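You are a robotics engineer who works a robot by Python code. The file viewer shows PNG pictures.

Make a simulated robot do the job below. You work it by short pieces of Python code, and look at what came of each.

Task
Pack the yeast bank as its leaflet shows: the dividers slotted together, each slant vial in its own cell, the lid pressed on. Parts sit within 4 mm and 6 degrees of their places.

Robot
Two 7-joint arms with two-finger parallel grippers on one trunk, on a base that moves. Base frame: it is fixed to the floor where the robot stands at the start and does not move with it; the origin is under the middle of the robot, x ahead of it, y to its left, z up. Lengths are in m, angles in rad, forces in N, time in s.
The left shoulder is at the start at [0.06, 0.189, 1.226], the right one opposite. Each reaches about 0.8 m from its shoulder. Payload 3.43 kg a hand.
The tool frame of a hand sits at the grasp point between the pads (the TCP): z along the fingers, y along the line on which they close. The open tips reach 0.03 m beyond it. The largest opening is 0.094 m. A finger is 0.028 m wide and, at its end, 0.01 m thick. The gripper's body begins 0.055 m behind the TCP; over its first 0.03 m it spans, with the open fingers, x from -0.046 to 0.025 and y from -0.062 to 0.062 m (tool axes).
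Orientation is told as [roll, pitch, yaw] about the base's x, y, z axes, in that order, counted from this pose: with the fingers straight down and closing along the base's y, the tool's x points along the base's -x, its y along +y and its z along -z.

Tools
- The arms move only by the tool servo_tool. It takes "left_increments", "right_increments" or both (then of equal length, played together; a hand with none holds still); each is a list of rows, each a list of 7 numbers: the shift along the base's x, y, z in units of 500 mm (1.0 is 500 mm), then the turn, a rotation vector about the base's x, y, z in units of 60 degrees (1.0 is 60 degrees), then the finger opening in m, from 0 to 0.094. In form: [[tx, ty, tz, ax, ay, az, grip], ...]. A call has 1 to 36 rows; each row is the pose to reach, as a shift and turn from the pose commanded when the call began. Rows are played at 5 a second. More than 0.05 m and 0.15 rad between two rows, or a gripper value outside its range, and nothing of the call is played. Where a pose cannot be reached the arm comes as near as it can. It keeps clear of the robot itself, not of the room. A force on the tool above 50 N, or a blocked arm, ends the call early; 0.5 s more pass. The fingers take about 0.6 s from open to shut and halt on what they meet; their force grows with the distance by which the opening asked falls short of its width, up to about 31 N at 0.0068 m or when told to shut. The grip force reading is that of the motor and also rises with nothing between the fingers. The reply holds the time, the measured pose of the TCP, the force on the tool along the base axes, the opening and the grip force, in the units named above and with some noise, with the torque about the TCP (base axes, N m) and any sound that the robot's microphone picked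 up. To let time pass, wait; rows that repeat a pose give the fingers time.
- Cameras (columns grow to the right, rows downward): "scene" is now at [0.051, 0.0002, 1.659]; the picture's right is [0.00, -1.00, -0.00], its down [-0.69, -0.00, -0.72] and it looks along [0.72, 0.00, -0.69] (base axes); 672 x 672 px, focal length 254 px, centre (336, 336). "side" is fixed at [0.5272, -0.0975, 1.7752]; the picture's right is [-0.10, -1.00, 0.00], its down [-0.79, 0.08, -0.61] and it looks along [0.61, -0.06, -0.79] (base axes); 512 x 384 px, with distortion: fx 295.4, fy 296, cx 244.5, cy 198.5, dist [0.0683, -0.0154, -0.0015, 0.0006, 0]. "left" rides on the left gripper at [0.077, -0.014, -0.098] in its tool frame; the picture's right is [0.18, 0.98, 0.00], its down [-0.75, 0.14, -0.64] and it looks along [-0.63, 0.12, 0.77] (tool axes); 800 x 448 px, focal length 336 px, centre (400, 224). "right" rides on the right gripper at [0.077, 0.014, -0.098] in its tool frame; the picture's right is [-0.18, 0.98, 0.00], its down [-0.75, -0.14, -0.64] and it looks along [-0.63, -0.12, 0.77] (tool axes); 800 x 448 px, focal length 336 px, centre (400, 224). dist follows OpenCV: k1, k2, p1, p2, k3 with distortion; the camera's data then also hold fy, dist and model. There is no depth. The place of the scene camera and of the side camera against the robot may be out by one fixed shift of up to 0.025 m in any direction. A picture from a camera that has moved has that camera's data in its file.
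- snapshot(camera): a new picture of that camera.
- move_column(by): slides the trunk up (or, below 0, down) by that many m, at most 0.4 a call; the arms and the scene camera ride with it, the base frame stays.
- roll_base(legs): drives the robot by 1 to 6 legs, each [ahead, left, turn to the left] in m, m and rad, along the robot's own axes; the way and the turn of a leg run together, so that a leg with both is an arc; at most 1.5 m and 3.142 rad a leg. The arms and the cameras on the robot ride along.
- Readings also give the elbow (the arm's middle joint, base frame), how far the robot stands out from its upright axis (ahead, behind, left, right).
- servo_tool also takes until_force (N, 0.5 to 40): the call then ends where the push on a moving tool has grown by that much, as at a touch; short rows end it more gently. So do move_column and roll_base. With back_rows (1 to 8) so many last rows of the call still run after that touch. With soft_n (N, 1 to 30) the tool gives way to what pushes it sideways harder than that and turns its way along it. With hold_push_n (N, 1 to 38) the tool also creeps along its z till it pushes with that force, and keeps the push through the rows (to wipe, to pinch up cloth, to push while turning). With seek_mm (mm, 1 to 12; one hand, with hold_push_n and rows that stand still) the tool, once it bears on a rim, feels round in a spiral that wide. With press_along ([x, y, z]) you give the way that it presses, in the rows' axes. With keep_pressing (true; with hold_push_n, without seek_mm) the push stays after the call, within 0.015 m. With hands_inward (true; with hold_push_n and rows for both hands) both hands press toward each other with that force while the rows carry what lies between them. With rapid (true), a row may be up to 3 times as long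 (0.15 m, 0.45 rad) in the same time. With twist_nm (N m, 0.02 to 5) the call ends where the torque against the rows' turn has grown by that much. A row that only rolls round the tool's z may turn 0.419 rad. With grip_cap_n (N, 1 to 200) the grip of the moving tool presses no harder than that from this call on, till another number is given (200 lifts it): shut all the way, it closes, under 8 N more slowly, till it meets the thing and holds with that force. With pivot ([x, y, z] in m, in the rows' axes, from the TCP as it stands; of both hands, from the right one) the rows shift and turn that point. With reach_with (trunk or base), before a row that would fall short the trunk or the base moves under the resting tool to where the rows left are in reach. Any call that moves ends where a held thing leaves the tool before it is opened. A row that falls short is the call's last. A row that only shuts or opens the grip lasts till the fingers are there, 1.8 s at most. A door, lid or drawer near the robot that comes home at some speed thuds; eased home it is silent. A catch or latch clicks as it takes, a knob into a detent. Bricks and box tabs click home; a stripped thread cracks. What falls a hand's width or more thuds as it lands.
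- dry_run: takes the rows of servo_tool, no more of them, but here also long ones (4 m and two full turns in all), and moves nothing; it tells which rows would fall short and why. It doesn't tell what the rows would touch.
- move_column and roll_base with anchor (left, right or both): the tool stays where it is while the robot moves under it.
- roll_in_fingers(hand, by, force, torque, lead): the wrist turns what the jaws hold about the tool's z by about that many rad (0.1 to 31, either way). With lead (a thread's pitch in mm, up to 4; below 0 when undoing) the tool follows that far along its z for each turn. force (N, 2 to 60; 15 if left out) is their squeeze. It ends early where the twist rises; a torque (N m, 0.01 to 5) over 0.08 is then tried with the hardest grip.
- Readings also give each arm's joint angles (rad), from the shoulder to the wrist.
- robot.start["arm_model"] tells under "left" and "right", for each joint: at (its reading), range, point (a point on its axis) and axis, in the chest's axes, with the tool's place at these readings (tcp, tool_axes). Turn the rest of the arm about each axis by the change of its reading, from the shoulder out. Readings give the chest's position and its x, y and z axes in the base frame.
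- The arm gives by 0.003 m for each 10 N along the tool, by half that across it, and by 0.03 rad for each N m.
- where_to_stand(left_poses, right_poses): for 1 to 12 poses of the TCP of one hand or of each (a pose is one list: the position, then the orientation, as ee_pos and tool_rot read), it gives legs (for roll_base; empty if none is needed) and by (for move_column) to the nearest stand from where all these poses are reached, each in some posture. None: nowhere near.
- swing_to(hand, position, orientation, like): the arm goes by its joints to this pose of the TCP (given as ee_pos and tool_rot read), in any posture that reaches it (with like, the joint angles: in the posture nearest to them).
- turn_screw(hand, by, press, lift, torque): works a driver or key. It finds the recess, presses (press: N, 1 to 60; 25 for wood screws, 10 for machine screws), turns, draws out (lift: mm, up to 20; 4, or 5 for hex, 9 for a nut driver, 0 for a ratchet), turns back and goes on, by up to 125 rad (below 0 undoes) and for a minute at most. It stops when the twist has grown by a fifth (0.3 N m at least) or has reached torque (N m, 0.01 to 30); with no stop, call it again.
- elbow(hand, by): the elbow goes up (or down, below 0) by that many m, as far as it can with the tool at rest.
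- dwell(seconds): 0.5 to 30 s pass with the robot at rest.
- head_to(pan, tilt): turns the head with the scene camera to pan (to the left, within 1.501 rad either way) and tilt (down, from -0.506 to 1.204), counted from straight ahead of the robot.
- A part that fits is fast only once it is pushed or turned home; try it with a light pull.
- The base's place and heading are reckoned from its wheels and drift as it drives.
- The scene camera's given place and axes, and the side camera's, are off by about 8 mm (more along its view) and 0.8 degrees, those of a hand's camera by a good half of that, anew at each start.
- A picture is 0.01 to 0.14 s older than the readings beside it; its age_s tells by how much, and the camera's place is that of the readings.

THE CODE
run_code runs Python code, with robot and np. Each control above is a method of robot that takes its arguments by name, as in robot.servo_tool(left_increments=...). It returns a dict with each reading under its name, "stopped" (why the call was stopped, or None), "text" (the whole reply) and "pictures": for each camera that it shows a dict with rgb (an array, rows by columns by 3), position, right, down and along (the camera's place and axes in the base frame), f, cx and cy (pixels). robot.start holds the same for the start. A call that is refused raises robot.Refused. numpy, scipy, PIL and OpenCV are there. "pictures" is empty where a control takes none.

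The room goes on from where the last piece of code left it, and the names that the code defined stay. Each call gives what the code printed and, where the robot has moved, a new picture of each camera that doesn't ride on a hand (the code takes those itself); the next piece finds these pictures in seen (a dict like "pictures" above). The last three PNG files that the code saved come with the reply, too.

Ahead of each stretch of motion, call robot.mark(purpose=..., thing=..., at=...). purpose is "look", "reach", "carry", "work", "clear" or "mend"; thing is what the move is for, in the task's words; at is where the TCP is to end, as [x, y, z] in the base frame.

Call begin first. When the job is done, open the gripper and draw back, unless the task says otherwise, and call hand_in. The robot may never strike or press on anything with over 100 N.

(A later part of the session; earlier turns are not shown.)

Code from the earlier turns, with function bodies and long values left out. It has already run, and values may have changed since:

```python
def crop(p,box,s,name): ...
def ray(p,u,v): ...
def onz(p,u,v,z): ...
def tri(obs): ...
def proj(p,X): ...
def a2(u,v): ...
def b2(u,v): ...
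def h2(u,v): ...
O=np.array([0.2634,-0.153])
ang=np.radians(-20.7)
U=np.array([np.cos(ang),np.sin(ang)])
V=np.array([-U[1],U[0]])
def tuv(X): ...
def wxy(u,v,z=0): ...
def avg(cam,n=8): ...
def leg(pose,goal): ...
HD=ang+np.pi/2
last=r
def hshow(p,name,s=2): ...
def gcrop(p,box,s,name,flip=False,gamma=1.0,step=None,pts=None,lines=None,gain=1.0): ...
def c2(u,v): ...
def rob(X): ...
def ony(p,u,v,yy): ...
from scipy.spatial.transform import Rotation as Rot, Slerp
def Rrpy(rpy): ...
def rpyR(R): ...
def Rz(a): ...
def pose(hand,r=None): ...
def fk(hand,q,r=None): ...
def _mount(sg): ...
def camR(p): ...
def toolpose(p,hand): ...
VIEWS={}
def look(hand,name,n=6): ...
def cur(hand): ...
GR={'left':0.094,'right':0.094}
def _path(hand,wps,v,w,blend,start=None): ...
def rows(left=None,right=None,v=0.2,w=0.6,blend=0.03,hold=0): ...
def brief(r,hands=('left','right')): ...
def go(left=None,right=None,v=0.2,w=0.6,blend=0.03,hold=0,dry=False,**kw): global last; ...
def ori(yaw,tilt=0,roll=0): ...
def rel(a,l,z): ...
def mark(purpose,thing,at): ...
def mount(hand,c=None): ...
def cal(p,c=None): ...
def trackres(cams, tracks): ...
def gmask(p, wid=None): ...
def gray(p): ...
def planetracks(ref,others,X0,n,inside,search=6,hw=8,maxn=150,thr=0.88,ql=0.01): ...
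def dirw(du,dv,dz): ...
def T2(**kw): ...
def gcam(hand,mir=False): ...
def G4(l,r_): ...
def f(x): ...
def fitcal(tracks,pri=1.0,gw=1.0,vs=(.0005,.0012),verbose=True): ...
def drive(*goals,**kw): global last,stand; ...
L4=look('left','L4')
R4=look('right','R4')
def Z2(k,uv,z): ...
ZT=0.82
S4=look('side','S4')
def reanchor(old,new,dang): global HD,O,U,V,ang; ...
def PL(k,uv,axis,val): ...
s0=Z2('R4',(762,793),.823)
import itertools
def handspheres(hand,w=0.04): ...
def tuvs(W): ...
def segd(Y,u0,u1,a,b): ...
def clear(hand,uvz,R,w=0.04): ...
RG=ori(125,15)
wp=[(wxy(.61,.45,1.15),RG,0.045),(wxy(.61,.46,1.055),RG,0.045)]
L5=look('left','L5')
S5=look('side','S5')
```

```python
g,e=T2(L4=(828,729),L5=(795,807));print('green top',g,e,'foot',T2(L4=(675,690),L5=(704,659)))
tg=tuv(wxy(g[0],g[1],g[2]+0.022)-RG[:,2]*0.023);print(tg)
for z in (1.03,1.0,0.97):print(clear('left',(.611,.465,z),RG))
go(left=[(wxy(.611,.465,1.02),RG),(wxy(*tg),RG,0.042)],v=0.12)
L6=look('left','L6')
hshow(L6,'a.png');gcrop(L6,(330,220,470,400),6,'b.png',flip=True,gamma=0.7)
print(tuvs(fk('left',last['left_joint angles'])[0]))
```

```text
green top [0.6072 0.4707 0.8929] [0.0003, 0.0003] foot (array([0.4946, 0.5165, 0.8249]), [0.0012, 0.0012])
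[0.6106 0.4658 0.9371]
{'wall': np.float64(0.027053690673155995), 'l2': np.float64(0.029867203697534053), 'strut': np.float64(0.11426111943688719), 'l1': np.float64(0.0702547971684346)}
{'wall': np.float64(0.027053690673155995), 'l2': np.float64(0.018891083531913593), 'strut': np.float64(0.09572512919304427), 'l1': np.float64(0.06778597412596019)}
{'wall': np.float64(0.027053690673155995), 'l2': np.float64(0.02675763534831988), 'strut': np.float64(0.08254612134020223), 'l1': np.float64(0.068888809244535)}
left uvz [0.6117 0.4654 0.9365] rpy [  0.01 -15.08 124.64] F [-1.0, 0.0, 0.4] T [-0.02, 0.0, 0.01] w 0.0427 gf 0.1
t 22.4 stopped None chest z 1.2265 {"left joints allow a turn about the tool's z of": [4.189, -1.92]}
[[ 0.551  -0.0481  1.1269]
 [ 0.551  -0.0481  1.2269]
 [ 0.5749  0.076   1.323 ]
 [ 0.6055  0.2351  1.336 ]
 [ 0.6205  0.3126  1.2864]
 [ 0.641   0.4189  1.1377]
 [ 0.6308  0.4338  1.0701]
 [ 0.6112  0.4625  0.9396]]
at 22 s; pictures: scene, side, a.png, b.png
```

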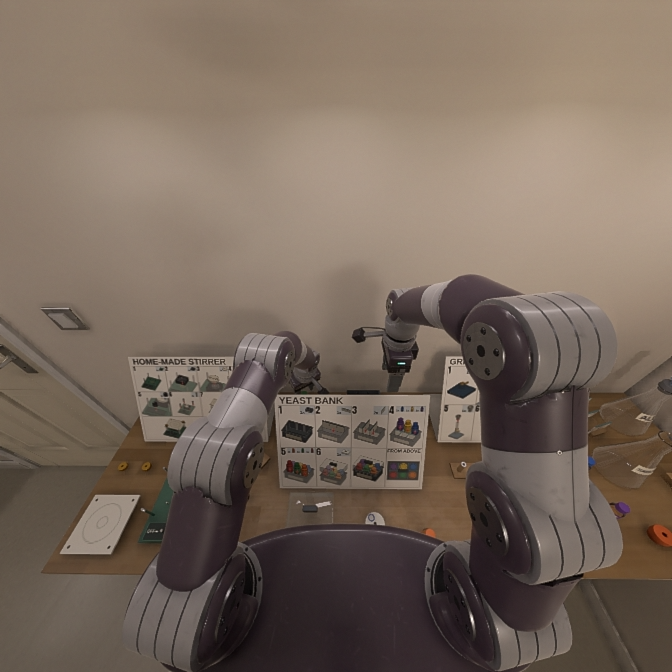

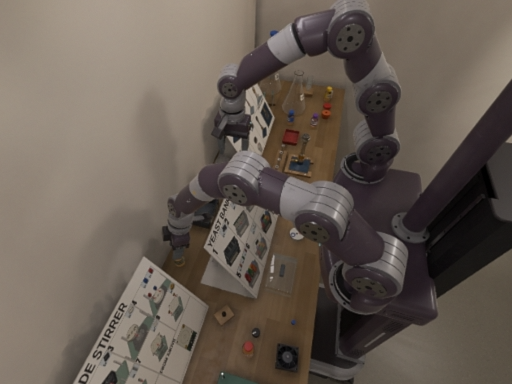

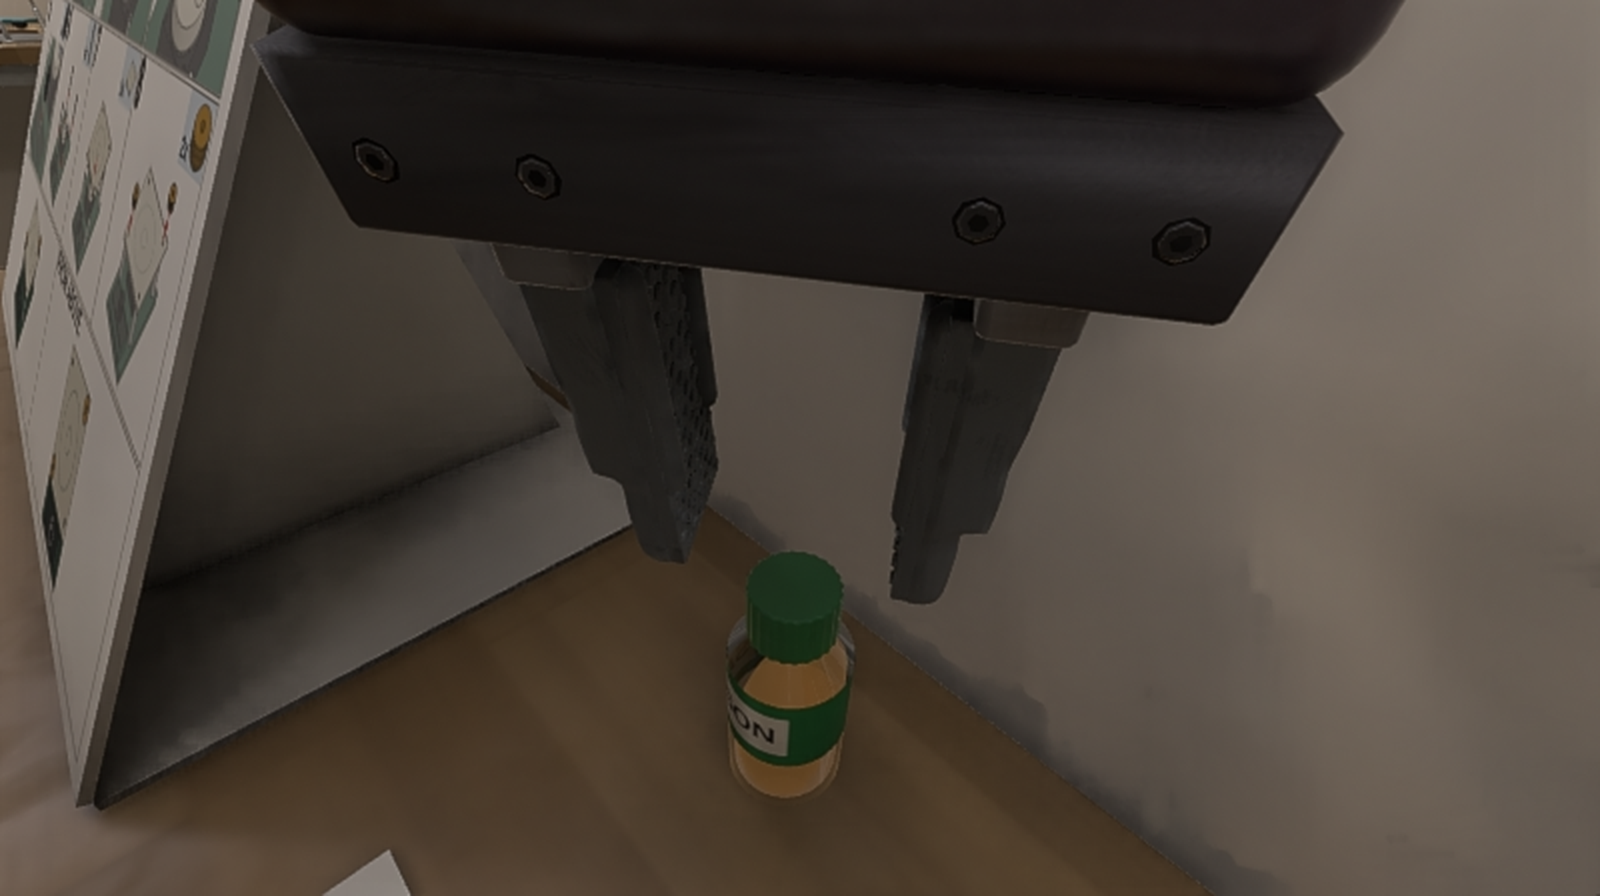

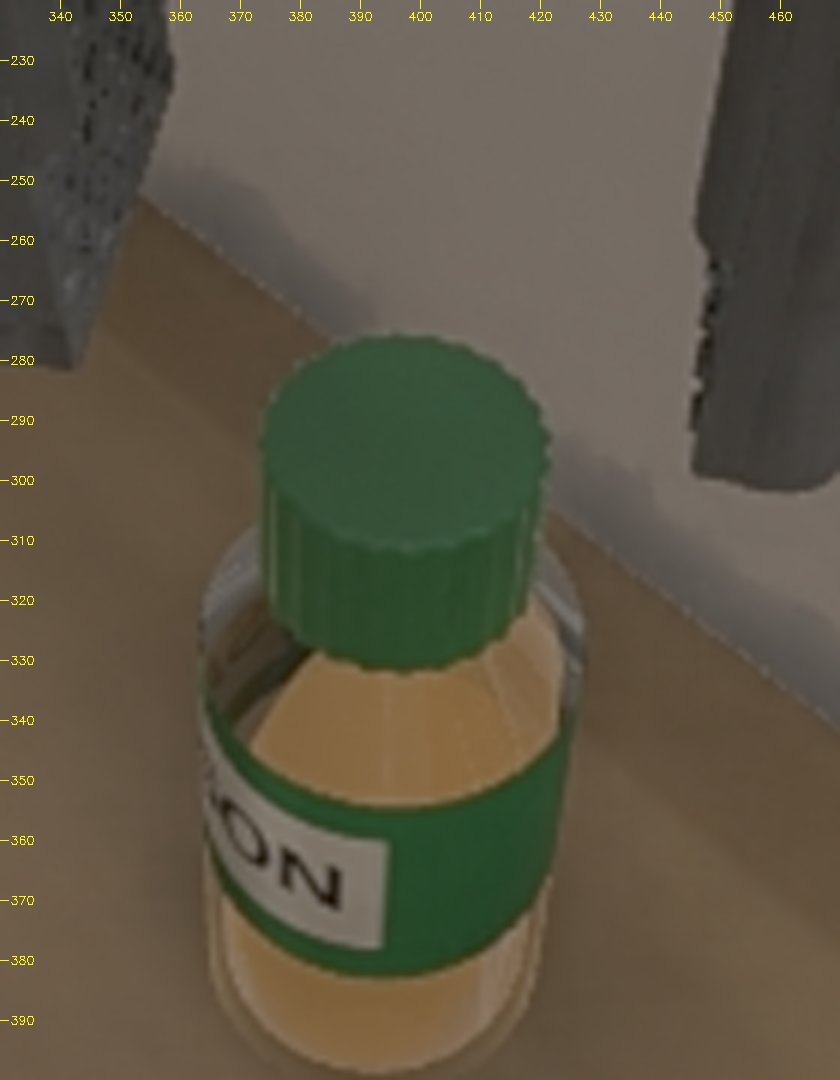

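```python
g,e=T2(L4=(828,729),L5=(795,807),L6=(794.6,586));print('green top',g,e,T2(L5=(795,807),L6=(794.6,586)))
def circ(c,r,n=40): a=np.linspace(0,2*np.pi,n);return np.array(c)+np.c_[r*np.cos(a),r*np.sin(a),0*a]
q=cal(L6);G=onz(q,*h2(794.6,586),g[2]);print(tuv(G))
for uv in ((373,294),(421.5,293),(397,275.7),(397,311.5)):print(np.linalg.norm(onz(q,800-uv[0],448-uv[1],g[2])-G))
def axd(q,uv,G):
    o,d=ray(q,800-uv[0],448-uv[1]);n=np.cross(d,[0,0,1]);n/=np.linalg.norm(n);return (o-G)@n
print('body r',axd(q,(363,328),G),axd(q,(427.5,328),G),axd(q,(364.7,372),G),axd(q,(420.5,376),G))
def zfront(q,uv,G,r):
    o,d=ray(q,800-uv[0],448-uv[1]);s=(np.linalg.norm((G-o)[:2])-r)/np.linalg.norm(d[:2]);return (o+s*d)[2]
print('cap bottom',zfront(q,(397,332),G,.0115),'label',zfront(q,(395,354.5),G,.0162),zfront(q,(394,383),G,.0162),'bottom',zfront(q,(392,401),G,.015))
print('leaf1 bottom corner',T2(L5=(704,659),L4=(675,690)))
tg=G+[0,0,-0.0065]-RG[:,2]*0.0215;print(tuv(tg),clear('left',tuv(tg),RG))
```

```text
green top [0.6066 0.4723 0.8888] [0.0011, 0.0007, 0.0009] (array([0.6052, 0.4734, 0.8855]), [0.0003, 0.0003])
[0.6074 0.4713 0.8888]
0.01179487360969868
0.011851353050913447
0.011932205547016251
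0.011370726291830195
body r -0.01699886889900588 0.016927007101790407 -0.016649387584181774 0.017046433430959282
cap bottom 0.8740220337635727 label 0.8626318210716153 0.8367011760197459 bottom 0.8152602655723902
leaf1 bottom corner (array([0.4946, 0.5165, 0.8249]), [0.0012, 0.0012])
[0.6106 0.4668 0.903 ] {'wall': np.float64(0.02527193885762824), 'l2': np.float64(0.04444274967387047), 'strut': np.float64(0.06872950781897327), 'l1': np.float64(0.07621165535453114)}
at 22 s; pictures: none, as the robot has not moved
```

```python
go(left=[(wxy(.6102,.4672,.9032),RG)],v=0.08)
def grip(hand,w,cap=None,n=1):
    global last
    kw={} if cap is None else dict(grip_cap_n=cap)
    r=robot.servo_tool(**{hand+'_increments':[[0,0,0,0,0,0,w]]*n},**kw);last=r;GR[hand]=w;brief(r,[hand]);return r
if last['stopped'] is None and np.linalg.norm(last['left_contact_force'])<3:
    grip('left',0.0,cap=20)
L7=look('left','L7')
gcrop(L7,(310,160,490,380),5,'b.png',flip=True,gamma=0.7)
```

```text
left uvz [0.6084 0.4669 0.9039] rpy [  0.14 -14.88 125.14] F [0.1, 1.1, 0.4] T [-0.02, -0.05, -0.02] w 0.0427 gf 0.0
t 23.7 stopped None chest z 1.2265 {"left joints allow a turn about the tool's z of": [4.189, -1.92]}
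left uvz [0.6109 0.4671 0.9052] rpy [  0.1  -14.82 125.12] F [0.3, -0.6, 3.0] T [0.04, 0.06, -0.02] w 0.0224 gf 17.8
t 25.0 stopped None chest z 1.2265 {'left_mean force': [0.19, -0.09, 0.84], 'right_mean force': [0.02, 0.07, 0.07], "left joints allow a turn about the tool's z of": [4.189, -1.92]}
at 25 s; pictures: scene, side, b.png
```

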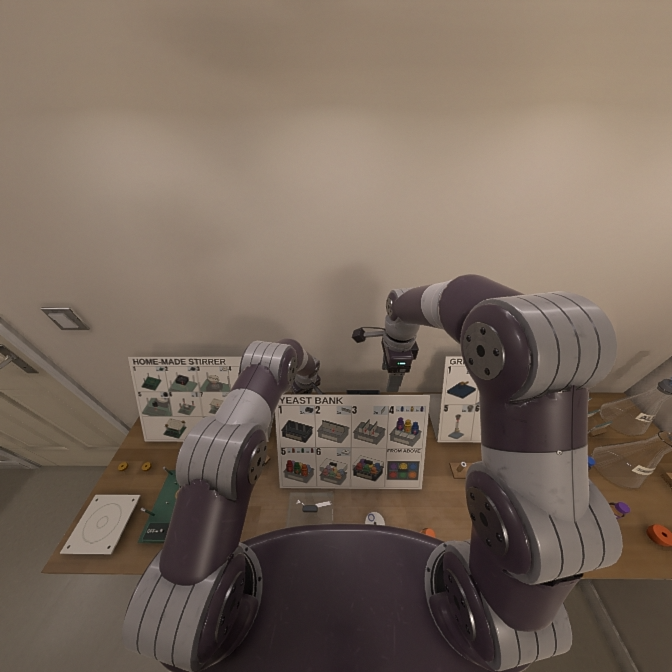

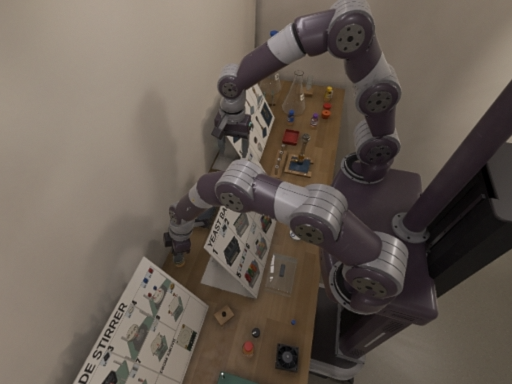

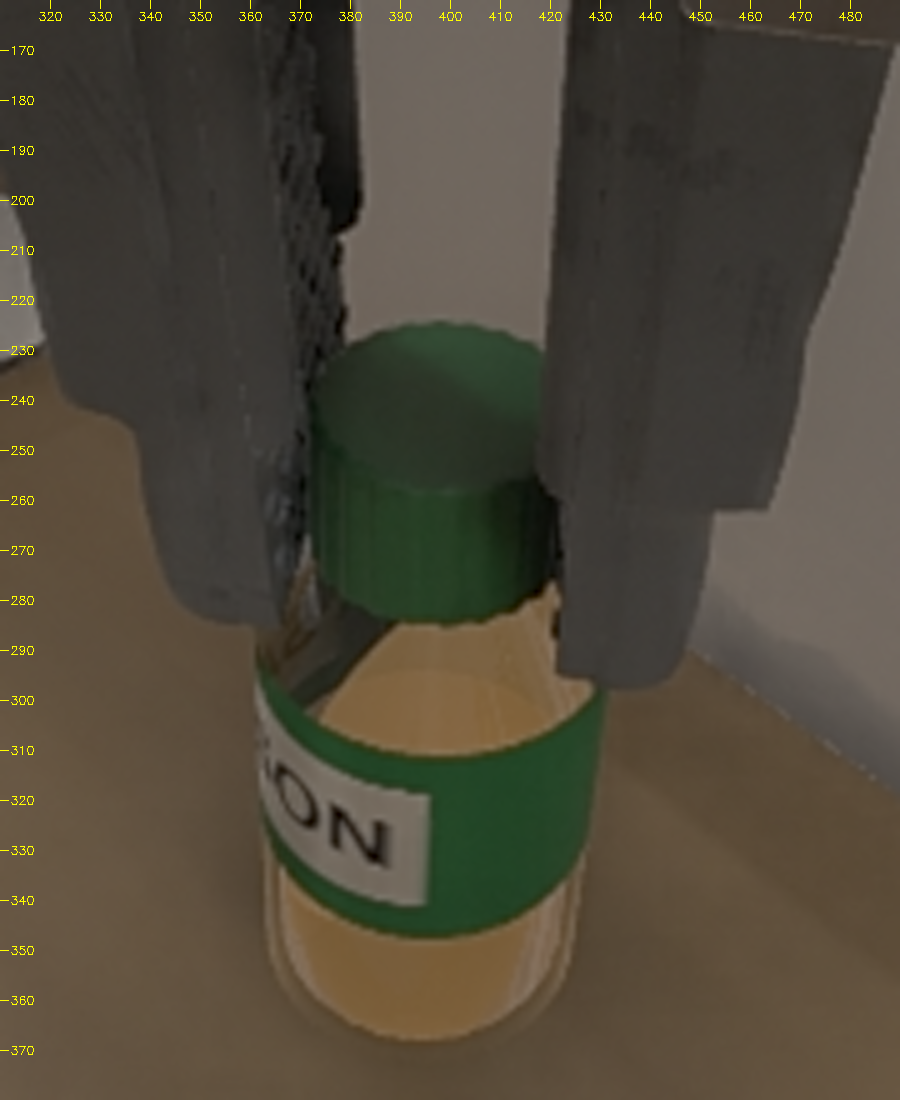

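```python
print('cap in tool',L7['R'].T@(onz(cal(L7),800-398.5,448-240.5,0.888)-L7['t']),T2(L5=(795,807),L6=(794.6,586),L7=(797,481)),T2(L6=(794.6,586),L7=(797,481)))
mark('carry','green slant vial',wxy(.50,.23,1.21))
go(left=[(wxy(.610,.466,1.04),RG),(wxy(.603,.45,1.21),RG)],right=[(wxy(.858,.43,1.16),ori(0),0.04)],v=0.18)
L8=look('left','L8')
if last['stopped'] is None and last['left_gripper_width']>0.02:
    mark('reach','yeast bank box',wxy(.8245,.423,.868))
    a=dict(left=[(wxy(.50,.23,1.21),ori(80,15))],right=[(wxy(.83,.434,1.06),ori(0)),(wxy(.8245,.43,0.935),ori(0),0.034)],v=0.16)
    d=go(dry=True,**a)
    if 'every row' in d['text']: go(**a)
R5=look('right','R5');L9=look('left','L9')
hshow(R5,'a.png');hshow(L9,'b.png')
print(tuvs(fk('right',last['right_joint angles'])[0]))
```

```text
cap in tool [-0.0047  0.0013  0.019 ] (array([0.607 , 0.4713, 0.8901]), [0.0005, 0.0011, 0.0007]) (array([0.6134, 0.4646, 0.8983]), [0.0001, 0.0001])
left uvz [0.6086 0.4675 1.0082] rpy [ -0.18 -14.89 124.94] F [0.7, 0.3, -0.3] T [0.0, 0.05, 0.03] w 0.0001 gf 10.6
right uvz [0.8629 0.365  1.167 ] rpy [ 0.23 -0.05  1.39] F [-0.8, 0.6, 0.0] T [0.0, 0.02, 0.01] w 0.0532 gf 0.0
t 26.5 stopped stopped in row 5 (left hand): the held thing left the tool; the commanded pose is now the measured one chest z 1.2265 {'right hand out of reach, approached as far as the arm can': 'row 4 (row 4: joint 6 at its end (1 is at the shoulder); short by 0.01 m and 0.0 rad)', "left joints allow a turn about the tool's z of": [4.014, -1.92], "right joints allow a turn about the tool's z of": [1.222, -4.712], 'stopped in row 5 (left hand)': 'the held thing left the tool; the commanded pose is now the measured one'}
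[[ 0.9287 -0.0452  1.1268]
 [ 0.9287 -0.0451  1.2268]
 [ 0.9188  0.017   1.3726]
 [ 0.9021  0.1216  1.4959]
 [ 0.8877  0.2116  1.4762]
 [ 0.8636  0.3621  1.3733]
 [ 0.8636  0.3624  1.3033]
 [ 0.8635  0.363   1.1683]]
at 27 s; pictures: scene, side, a.png, b.png
```

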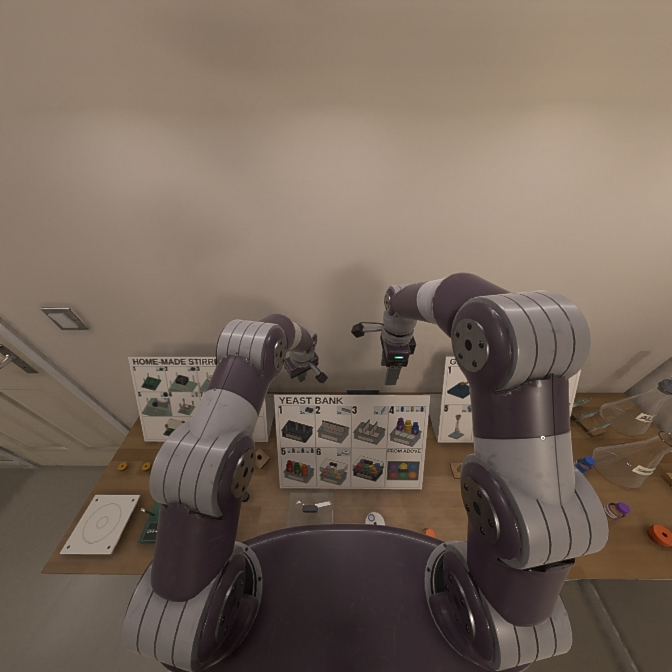

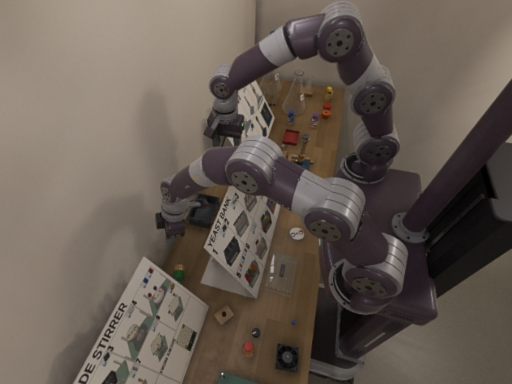

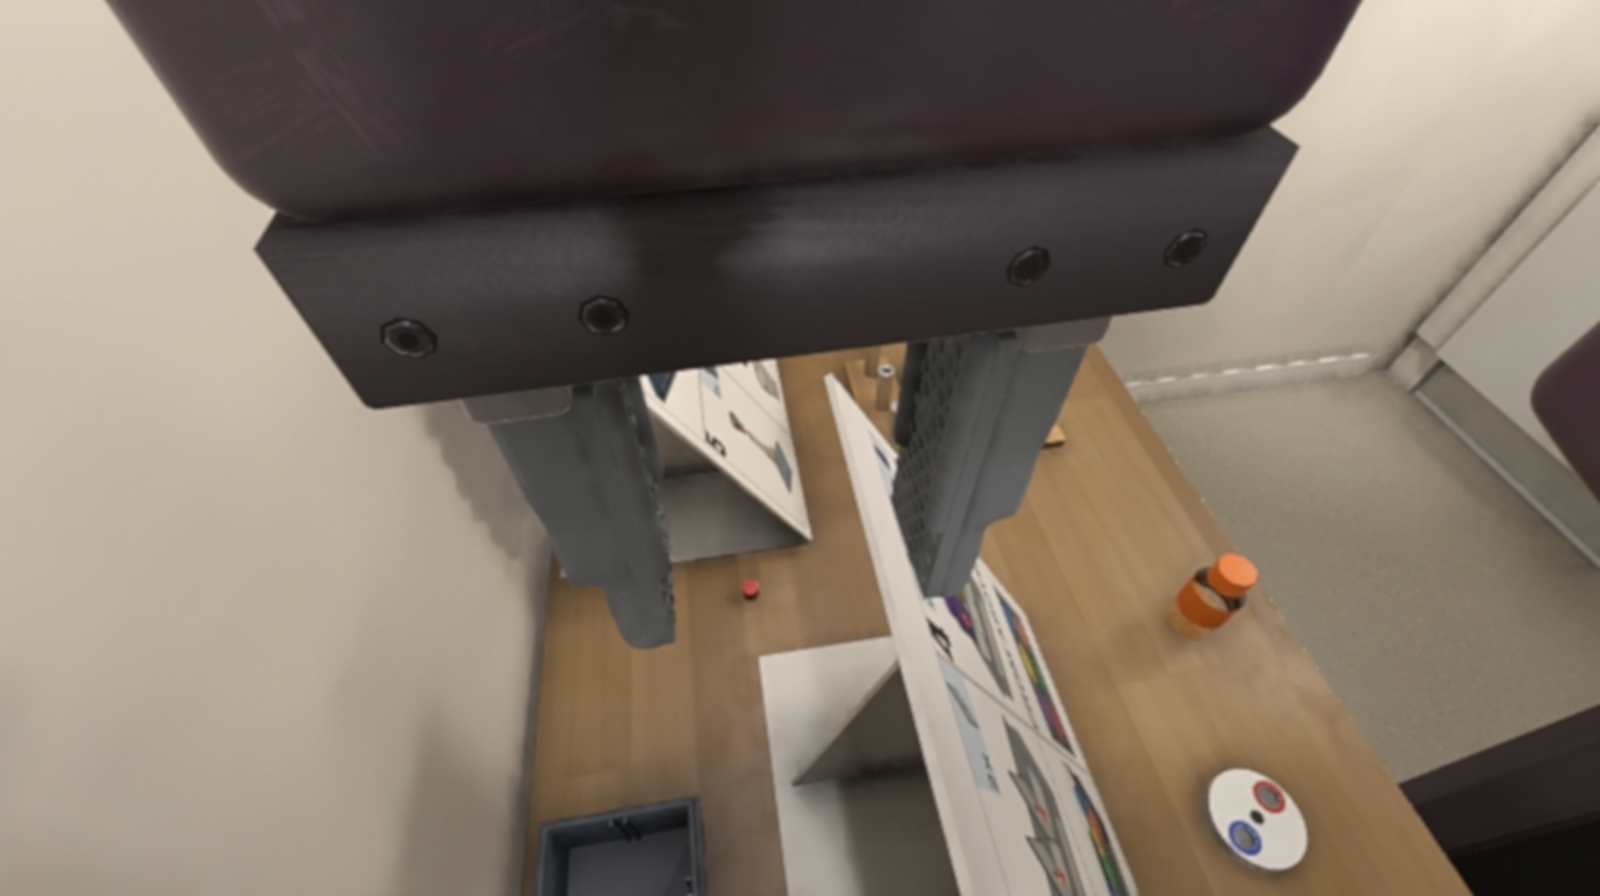

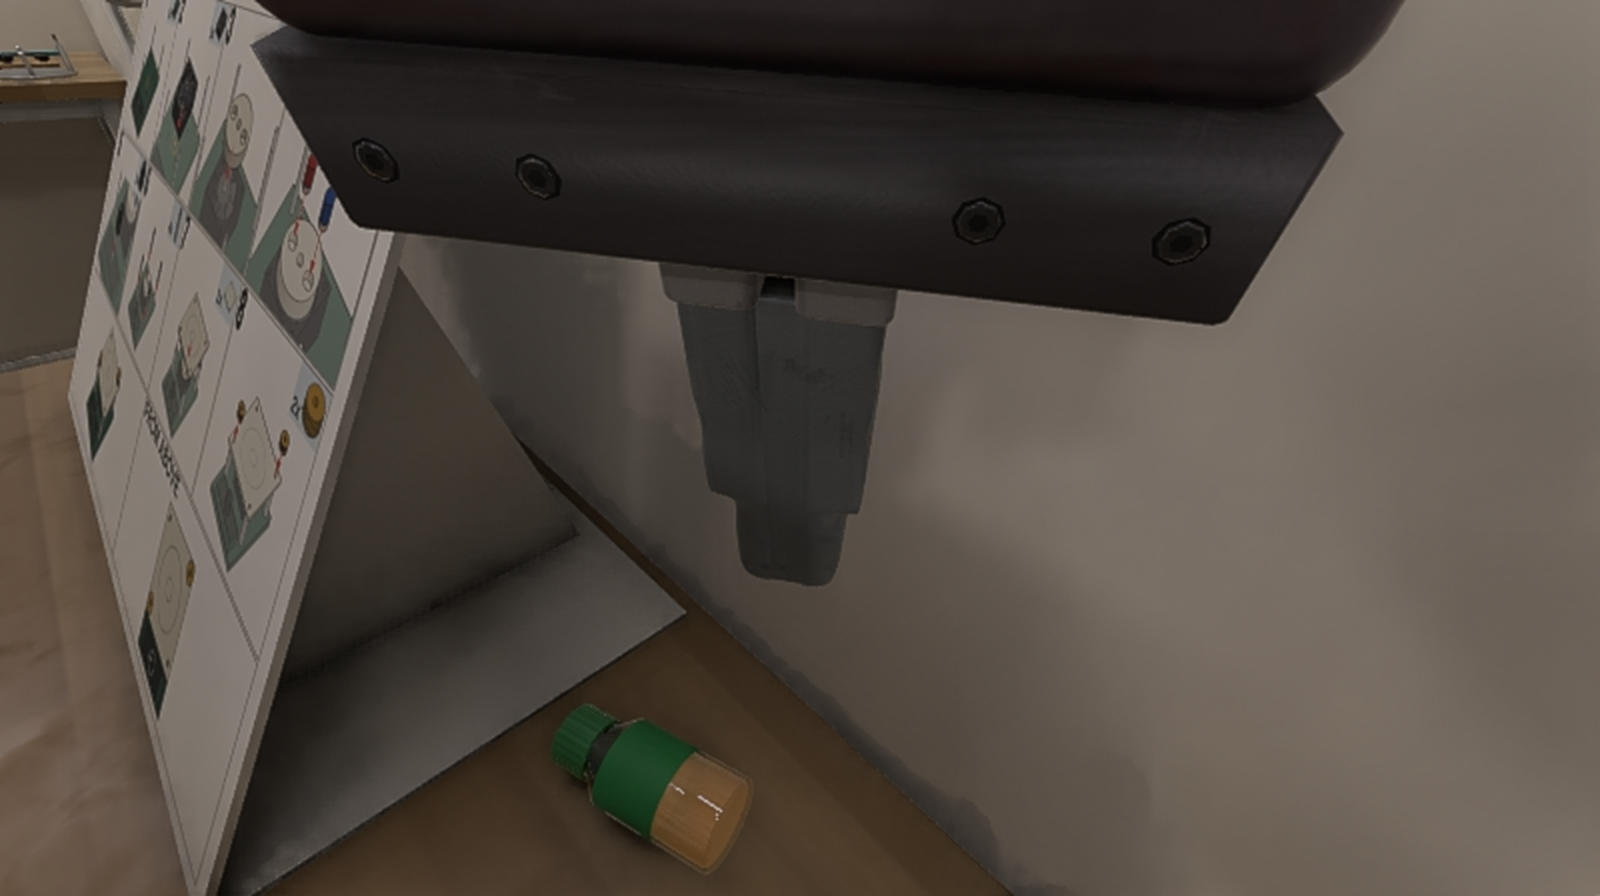

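```python
print(last['text'])
print('foot',T2(L4=(675,690),L5=(704,659),L9=(686,612)),T2(L5=(704,659),L9=(686,612)))
print('leaf1 mark',T2(L4=(532,681),L5=(401,516),L9=(313,409),L6=(200,137)))
print('foot2 corner',T2(R4=(732,663),R5=(758,657)))
gcrop(L9,(255,330,400,448),9,'a.png',flip=True,gamma=0.6)
def fingerlines(p):
    w_=p['w']/2;Ls=[]
    for sg in (1,-1):Ls.append(p['t']+np.array([(.014,sg*w_,-.03),(.014,sg*w_,.03),(-.014,sg*w_,.03),(-.014,sg*w_,-.03)])@p['R'].T)
    return Ls
q=cal(L7);G=onz(q,800-398.5,448-240.5,0.893);print(L7['R'].T@(G-L7['t']))
gcrop(q,(330,180,470,380),6,'b.png',flip=True,gamma=0.5,lines=fingerlines(L7)+[circ(G,.0113),circ(G-[0,0,.014],.0113),circ(G-[0,0,.025],.0164),circ(G-[0,0,.05],.0164),circ(G-[0,0,.071],.016)])
S9=look('side','S9');gcrop(S9,(140,220,230,310),10,'c.png',gamma=0.7)
```

```text
time_s: 26.5
left_ee_pos: [1.0274, 0.0847, 1.0091]
left_tool_rot: [-0.003, -0.259, 1.774]
left_contact_force: [0.7, 0.3, -0.3]
left_torque: [0.0, 0.05, 0.03]
left_gripper_width: 0.0001
left_finger_force: 10.6
left_joint angles: [-0.19, 0.77, 0.319, 1.304, -0.332, 0.586, 1.056]
left_elbow: [0.9165, -0.1421, 1.383]
right_ee_pos: [1.2219, -0.109, 1.1665]
right_tool_rot: [0.004, 0.002, -0.383]
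right_contact_force: [-0.8, 0.6, 0.0]
right_torque: [0.0, 0.02, 0.01]
right_gripper_width: 0.0532
right_finger_force: 0.0
right_joint angles: [-0.152, 0.407, 0.087, 1.67, 0.0, 0.972, 1.705]
right_elbow: [1.1597, -0.3498, 1.4928]
right hand out of reach, approached as far as the arm can: row 4 (row 4: joint 6 at its end (1 is at the shoulder); short by 0.01 m and 0.0 rad)
left joints allow a turn about the tool's z of: [4.014, -1.92]
right joints allow a turn about the tool's z of: [1.222, -4.712]
trunk travel left (down, up): [-0.798, 0.192]
robot x, y, heading: [0.924, -0.497, 1.171]
stands out: [0.61, 0.254, 0.265, 0.264]
chest position: [0.922, -0.4918, 1.2265]
chest axes: [[0.3895, 0.921, -0.0025], [-0.921, 0.3895, 0.0001], [0.0011, 0.0023, 1.0]]
head pan, tilt: [0.003, 0.763]
stopped in row 5 (left hand): the held thing left the tool; the commanded pose is now the measured one
foot (array([0.4944, 0.5164, 0.8239]), [0.0017, 0.0006, 0.0011]) (array([0.4914, 0.5181, 0.8184]), [0.0002, 0.0002])
leaf1 mark (array([0.4746, 0.4102, 0.9744]), [0.0009, 0.0004, 0.0005, 0.0008])
foot2 corner (array([0.9718, 0.3764, 0.8387]), [0.0003, 0.0003])
[0.     0.0004 0.0126]
at 27 s; pictures: a.png, b.png, c.png
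```

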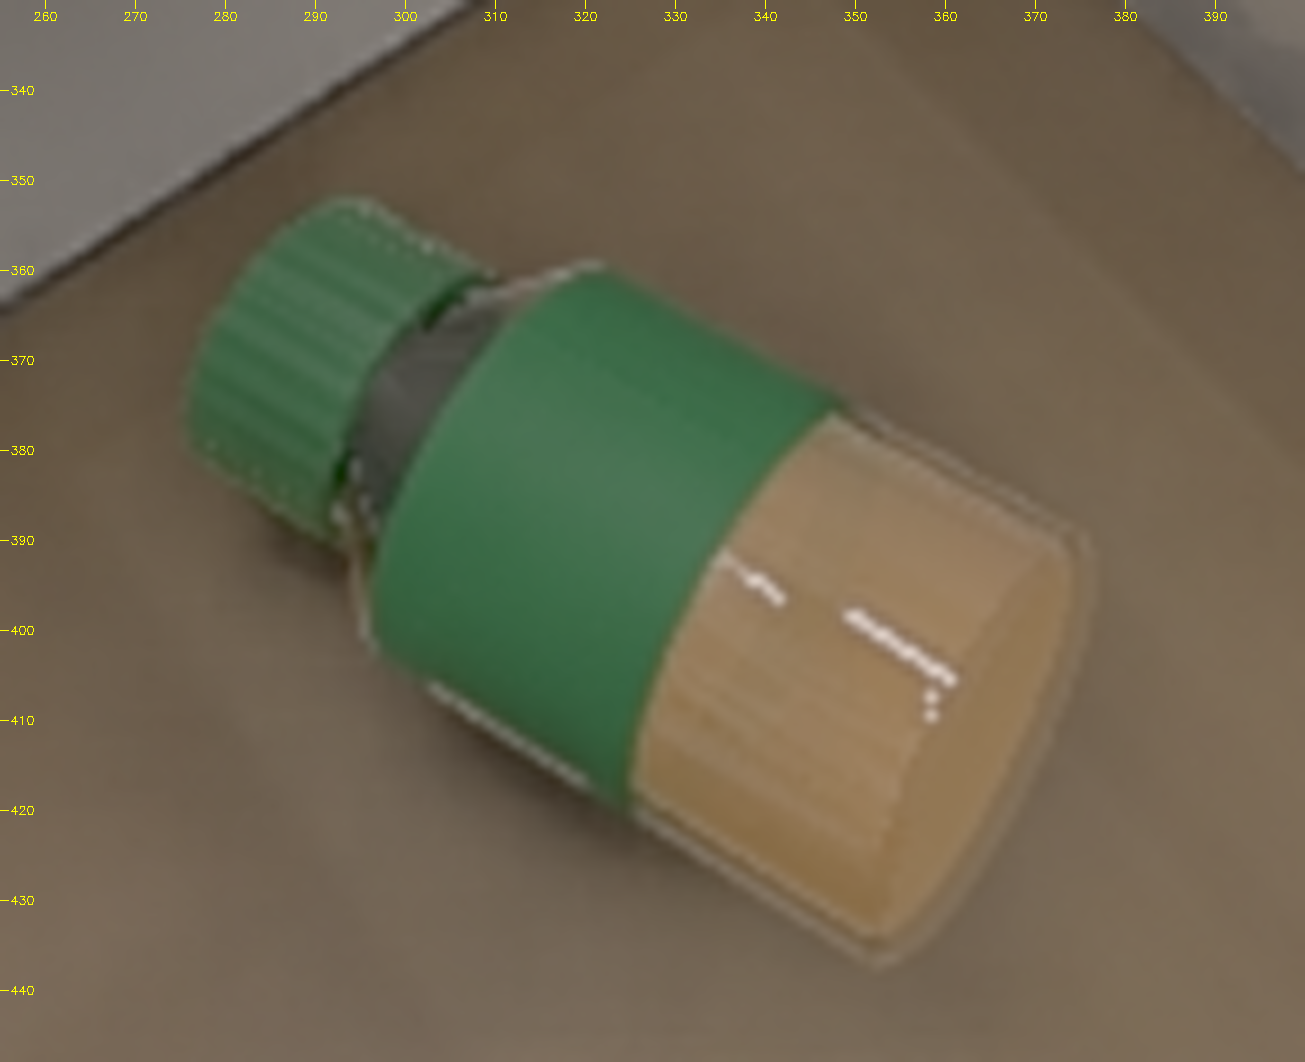

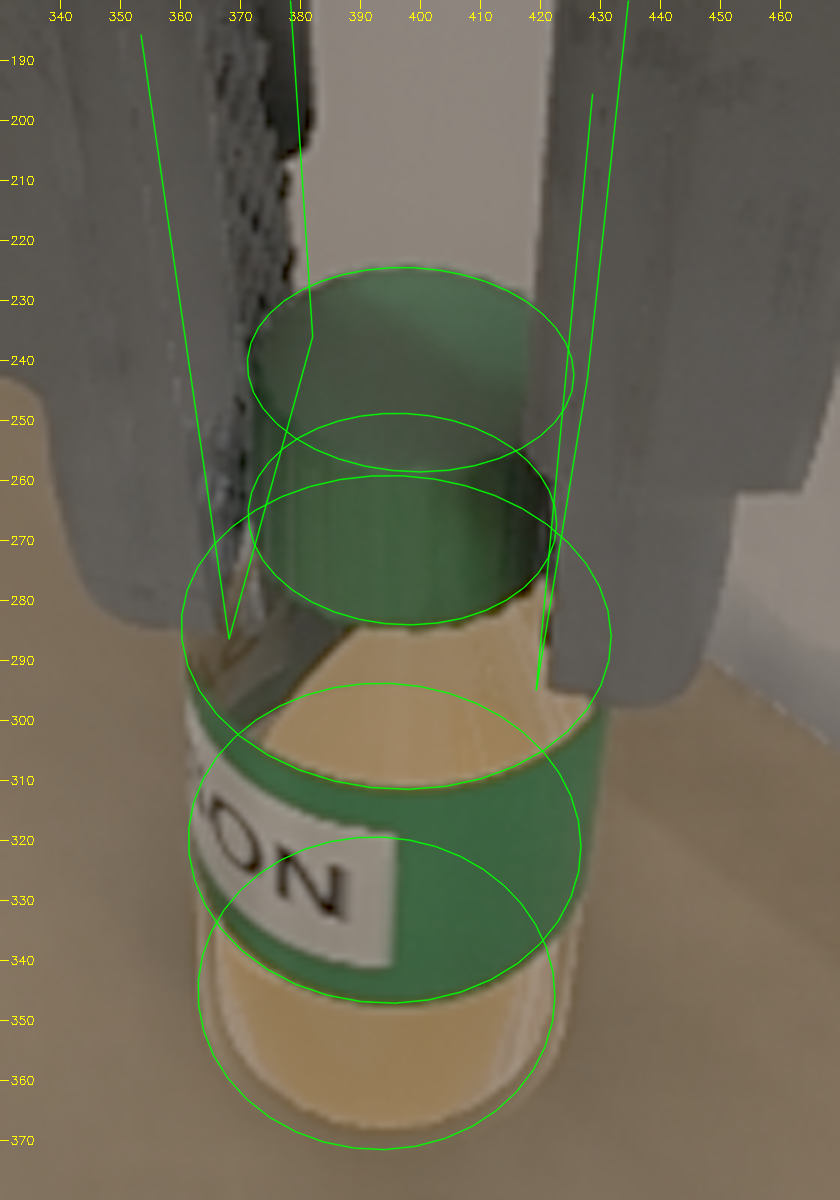

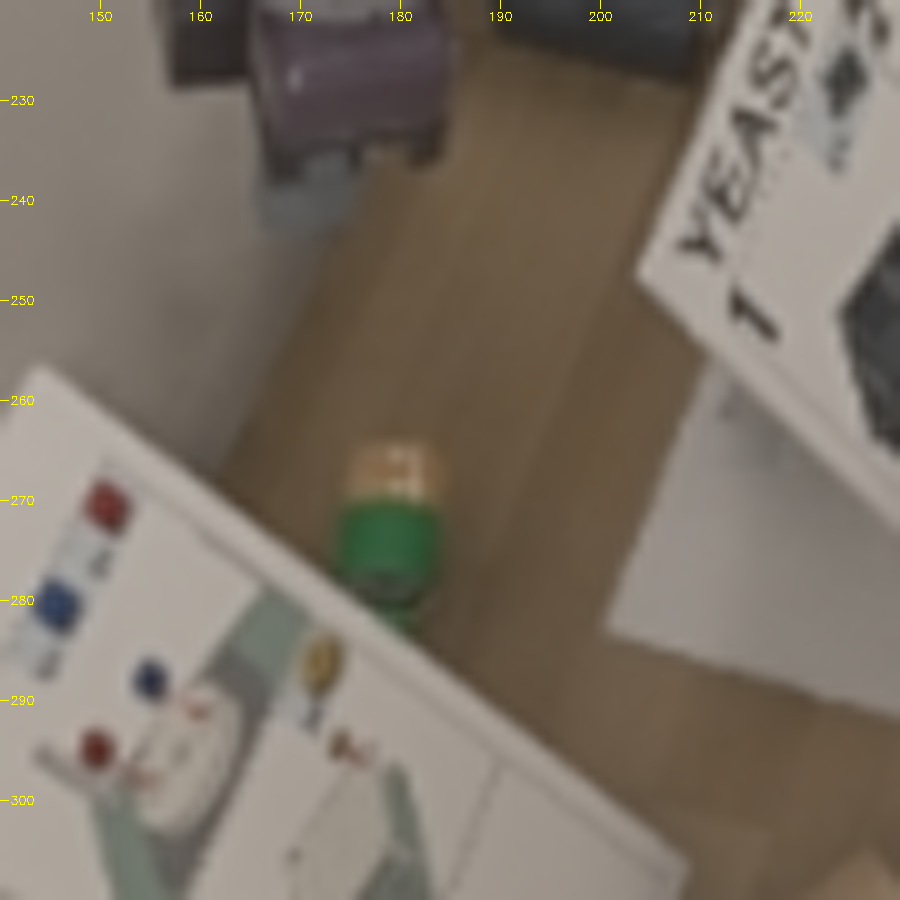

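```python
def Z1(k,uv,z): return tuv(onz(cal(VIEWS[k]),800-uv[0],448-uv[1],z))
ZT=0.822
for z in (0.835,0.838):
    pts=[Z1('L9',uv,z) for uv in ((286.5,366.5),(309.5,380.7),(336.7,397.5),(364,412.5))];print(np.array(pts))
    ax=pts[0]-pts[3];print(np.linalg.norm(ax),np.degrees(np.arctan2(ax[1],ax[0])),np.linalg.norm(Z1('L9',(348.5,375),z)-Z1('L9',(325,420),z)))
print('leaf1 edge',PL('L9',(403,235),0,.494),PL('L9',(220,890),0,.494),PL('L5',(512,288),0,.494),PL('L5',(226,25),0,.0))
print('leaf1 top',T2(L4=(345,388),L4b=(345,388)) if False else '', PL('L4',(520,395),1,.49),PL('L4',(0,312),1,.49))
yv=np.degrees(np.arctan2(ax[1],ax[0]))%360;axu=ax/np.linalg.norm(ax);bot=pts[3]
for dist in (0.028,0.036):
  for roll in (0,8,-8):
    for tilt in (0,8):
        R=ori(yv,tilt,roll);c=bot+axu*dist;g=tuv(wxy(*c)-R[:,2]*0.018)
        print(dist,roll,tilt,g,{k:round(float(x),3) for k,x in clear('left',g,R,.05).items()})
```

```text
[[0.5221 0.4409 0.835 ]
 [0.5442 0.4474 0.835 ]
 [0.5686 0.4547 0.835 ]
 [0.5904 0.4623 0.835 ]]
0.07156878961881451 -162.55841963519444 0.03532206121063117
[[0.5241 0.4402 0.838 ]
 [0.5459 0.4468 0.838 ]
 [0.57   0.4539 0.838 ]
 [0.5915 0.4614 0.838 ]]
0.07070241521261976 -162.55841963519447 0.034894470776729296
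leaf1 edge [0.494  0.4403 1.0232] [0.494  0.3327 0.8343] [0.494  0.4553 1.0493] [0.     0.4878 1.0784]
leaf1 top  [0.4432 0.49   1.075 ] [0.1427 0.49   1.0747]
0.028 0 0 [0.5648 0.453  0.856 ] {'wall': 0.012, 'l2': 0.074, 'strut': 0.071, 'l1': 0.028}
0.028 0 8 [0.5672 0.4538 0.8558] {'wall': 0.006, 'l2': 0.084, 'strut': 0.071, 'l1': 0.055}
0.028 8 0 [0.564  0.4554 0.8558] {'wall': -0.005, 'l2': 0.104, 'strut': 0.071, 'l1': 0.026}
0.028 8 8 [0.5664 0.4562 0.8557] {'wall': -0.01, 'l2': 0.113, 'strut': 0.07, 'l1': 0.056}
0.028 -8 0 [0.5655 0.4507 0.8558] {'wall': 0.029, 'l2': 0.046, 'strut': 0.067, 'l1': 0.039}
0.028 -8 8 [0.5679 0.4514 0.8557] {'wall': 0.024, 'l2': 0.055, 'strut': 0.069, 'l1': 0.056}
0.036 0 0 [0.5572 0.4506 0.856 ] {'wall': 0.014, 'l2': 0.072, 'strut': 0.072, 'l1': 0.02}
0.036 0 8 [0.5595 0.4514 0.8558] {'wall': 0.009, 'l2': 0.081, 'strut': 0.072, 'l1': 0.047}
0.036 8 0 [0.5564 0.453  0.8558] {'wall': -0.003, 'l2': 0.101, 'strut': 0.071, 'l1': 0.018}
0.036 8 8 [0.5588 0.4538 0.8557] {'wall': -0.008, 'l2': 0.111, 'strut': 0.071, 'l1': 0.048}
0.036 -8 0 [0.5579 0.4483 0.8558] {'wall': 0.031, 'l2': 0.043, 'strut': 0.066, 'l1': 0.031}
0.036 -8 8 [0.5603 0.449  0.8557] {'wall': 0.026, 'l2': 0.053, 'strut': 0.066, 'l1': 0.048}
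at 27 s; pictures: none, as the robot has not moved
```

```python
def clear(hand,uvz,R,w=0.04):
    S_=handspheres(hand,w);Y=tuvs(wxy(*uvz)+S_[:,:3]@R.T)
    return {k:round(float((x-S_[:,3]).min()),3) for k,x in dict(wall=0.53-Y[:,1],l2=segd(Y,.552,.983,(.18,.82),(.339,1.082)),strut=np.minimum(segd(Y,.635,.645,(.368,.82),(.31,1.02)),segd(Y,.889,.899,(.368,.82),(.31,1.02))),l1=segd(Y,0,.495,(.325,.82),(.49,1.082))).items()}
def checkpath(hand,a,w=0.05,fn=None):
    t0,Rs=cur(hand);out=[]
    for x in a[hand+'_increments']:
        x=np.array(x);out.append((fn or clear)(hand,tuv(t0+x[:3]*.5),Rot.from_rotvec(x[3:6]*np.pi/3).as_matrix()@Rs,w))
    return {k:min(o[k] for o in out) for k in out[0]}
RV=ori(yv,4,-6);c=bot+axu*0.029;gv=wxy(*c)-RV[:,2]*0.018
wp=[(wxy(.598,.448,.985),ori(160,10,-3),0.03),(gv+[0.006,0,0.075],RV,0.05),(gv+[0,0,0.042],RV,0.05)]
cp=checkpath('left',rows(left=wp,v=0.1));print(cp)
d=go(left=wp+[(gv,RV)],v=0.1,dry=True)
if min(cp.values())>0.015 and 'every row' in d['text']:
    mark('mend','green slant vial',gv)
    go(left=wp,v=0.1)
    L10=look('left','L10');hshow(L10,'a.png')
    print(tuvs(fk('left',last['left_joint angles'])[0]))
```

```text
{'wall': 0.021, 'l2': 0.024, 'strut': 0.075, 'l1': 0.03}
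17 rows every row is in reach
left uvz [0.5646 0.4518 0.8993] rpy [ -5.91  -4.06 197.62] F [0.7, 0.1, -0.3] T [-0.02, 0.01, -0.03] w 0.0498 gf 0.1
t 30.2 stopped None chest z 1.2265 {"left joints allow a turn about the tool's z of": [5.061, -0.873]}
[[ 0.5508 -0.0479  1.1269]
 [ 0.5508 -0.0479  1.2269]
 [ 0.5605  0.0855  1.3123]
 [ 0.5722  0.2475  1.3054]
 [ 0.5779  0.3256  1.2549]
 [ 0.5857  0.4318  1.1049]
 [ 0.5789  0.4374  1.0354]
 [ 0.5659  0.4483  0.9015]]
at 30 s; pictures: scene, side, a.png
```

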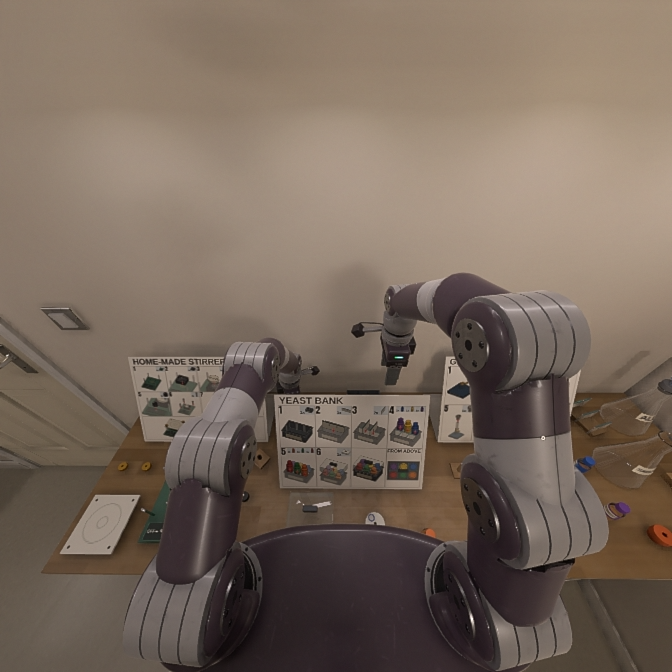

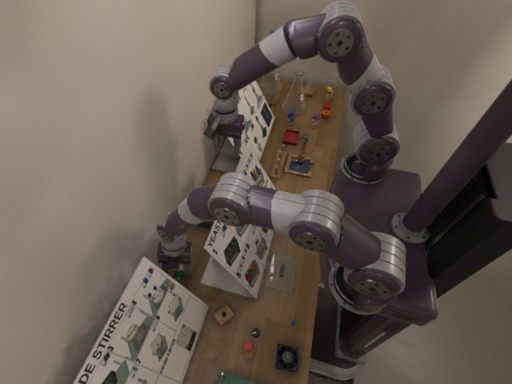

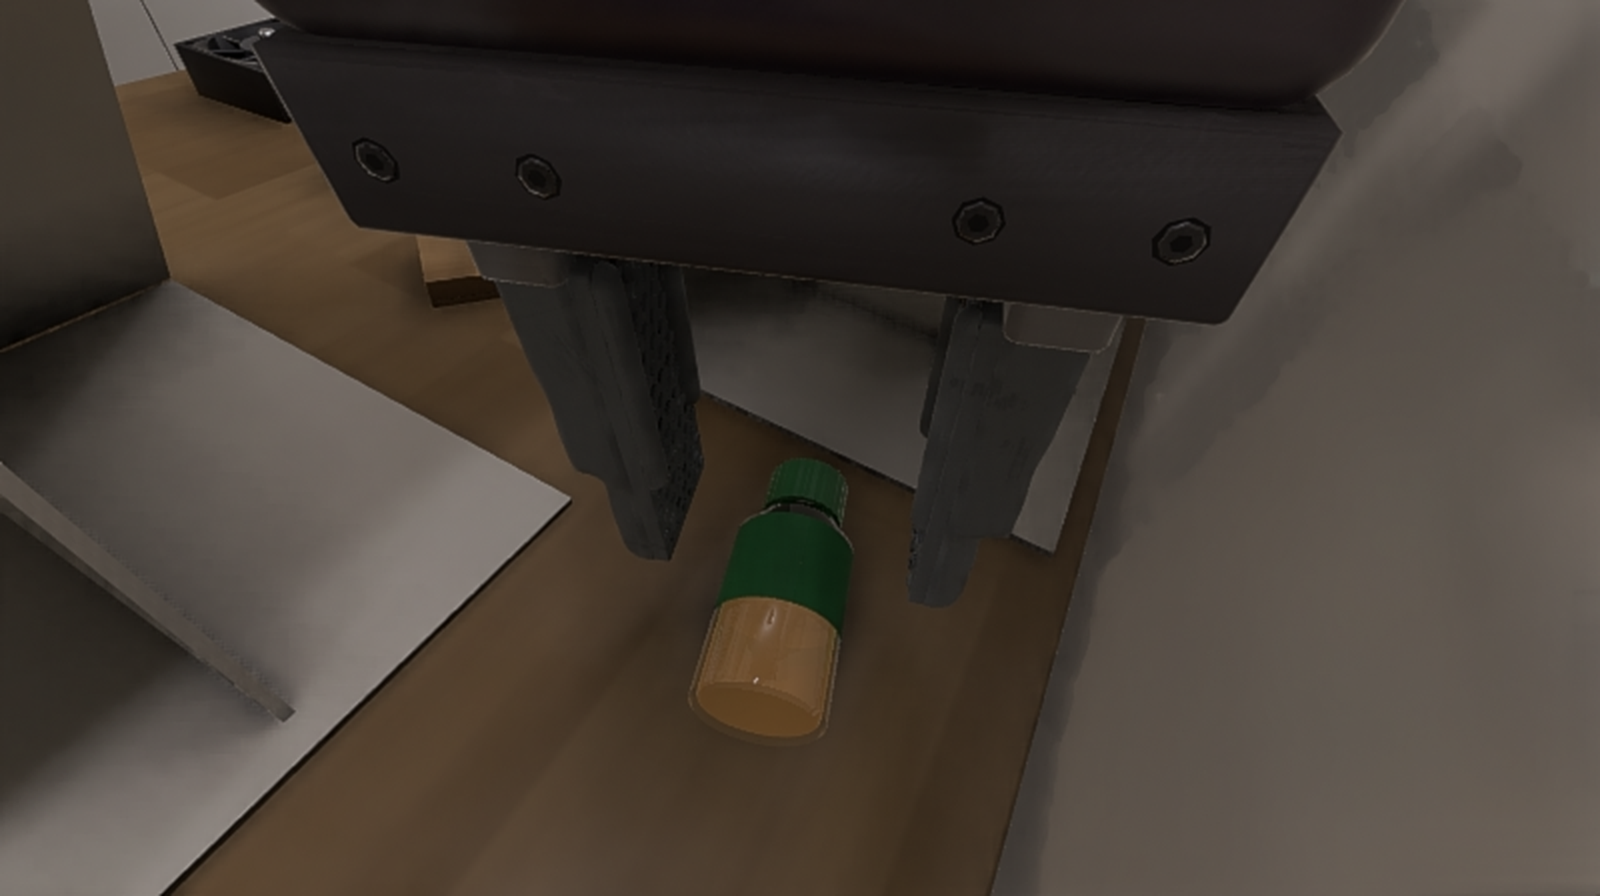

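```python
ft,e=T2(L4=(675,690),L5=(704,659),L9=(686,612),L10=(1054,552));print('foot',ft,e,T2(L9=(686,612),L10=(1054,552)))
b_,e=T2(L9=(728,825),L10=(758,714));print('bottom',b_,e)
m_,e=T2(L9=(673.4,795),L10=(779.5,620));print('label end',m_,e)
t_,e=T2(L9=(573,733),L10=(809,482));print('top',t_,e)
ok=abs(m_[2]-0.838)<0.004 and np.linalg.norm(m_[:2]-[0.57,0.4539])<0.004
if ok:
    c=m_+axu*0.007;c[2]=0.838
    gv=wxy(*c)-RV[:,2]*0.0195
    go(left=[(gv+[0,0,0.009],RV)],v=0.08)
    go(left=[(gv,RV)],v=0.03,until_force=3)
    if last['stopped'] is None:
        grip('left',0.0,cap=200,n=2)
        L11=look('left','L11')
        go(left=[(gv+[0,0,0.02],RV)],v=0.05)
        L12=look('left','L12')
        gcrop(L11,(310,160,490,380),4,'a.png',flip=True,gamma=0.6);gcrop(L12,(310,160,490,380),4,'b.png',flip=True,gamma=0.6)
```

```text
foot [0.4941 0.5168 0.8235] [0.0016, 0.0007, 0.0012, 0.0003] (array([0.4924, 0.5172, 0.8209]), [0.0007, 0.0007])
bottom [0.5901 0.4626 0.8341] [0.0, 0.0]
label end [0.5672 0.4551 0.8343] [0.001, 0.001]
top [0.5224 0.4408 0.8363] [0.0005, 0.0005]
left uvz [0.5623 0.4513 0.8656] rpy [ -5.99  -4.09 197.56] F [-0.7, 0.1, 0.4] T [-0.03, -0.01, 0.03] w 0.0498 gf 0.0
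t 31.6 stopped None chest z 1.2265 {"left joints allow a turn about the tool's z of": [5.061, -0.873]}
left uvz [0.5634 0.4507 0.8575] rpy [ -5.87  -4.09 197.09] F [-0.2, -0.8, -0.9] T [-0.02, -0.01, -0.01] w 0.0498 gf 0.1
t 32.6 stopped None chest z 1.2265 {"left joints allow a turn about the tool's z of": [5.061, -0.873]}
left uvz [0.5623 0.4515 0.857 ] rpy [ -6.38  -3.91 197.08] F [-0.1, -0.3, 0.3] T [0.01, 0.01, -0.01] w 0.0312 gf 31.1
t 33.6 stopped None chest z 1.2265 {'left_mean force': [0.02, 0.32, 0.07], 'right_mean force': [0.34, -0.05, -0.01], "left joints allow a turn about the tool's z of": [5.061, -0.873]}
left uvz [0.5636 0.4517 0.8761] rpy [ -5.75  -4.08 197.53] F [0.7, 0.2, -0.8] T [-0.02, 0.0, 0.04] w 0.0312 gf 30.7
t 34.9 stopped None chest z 1.2265 {"left joints allow a turn about the tool's z of": [5.061, -0.873]}
at 35 s; pictures: scene, side, a.png, b.png
```

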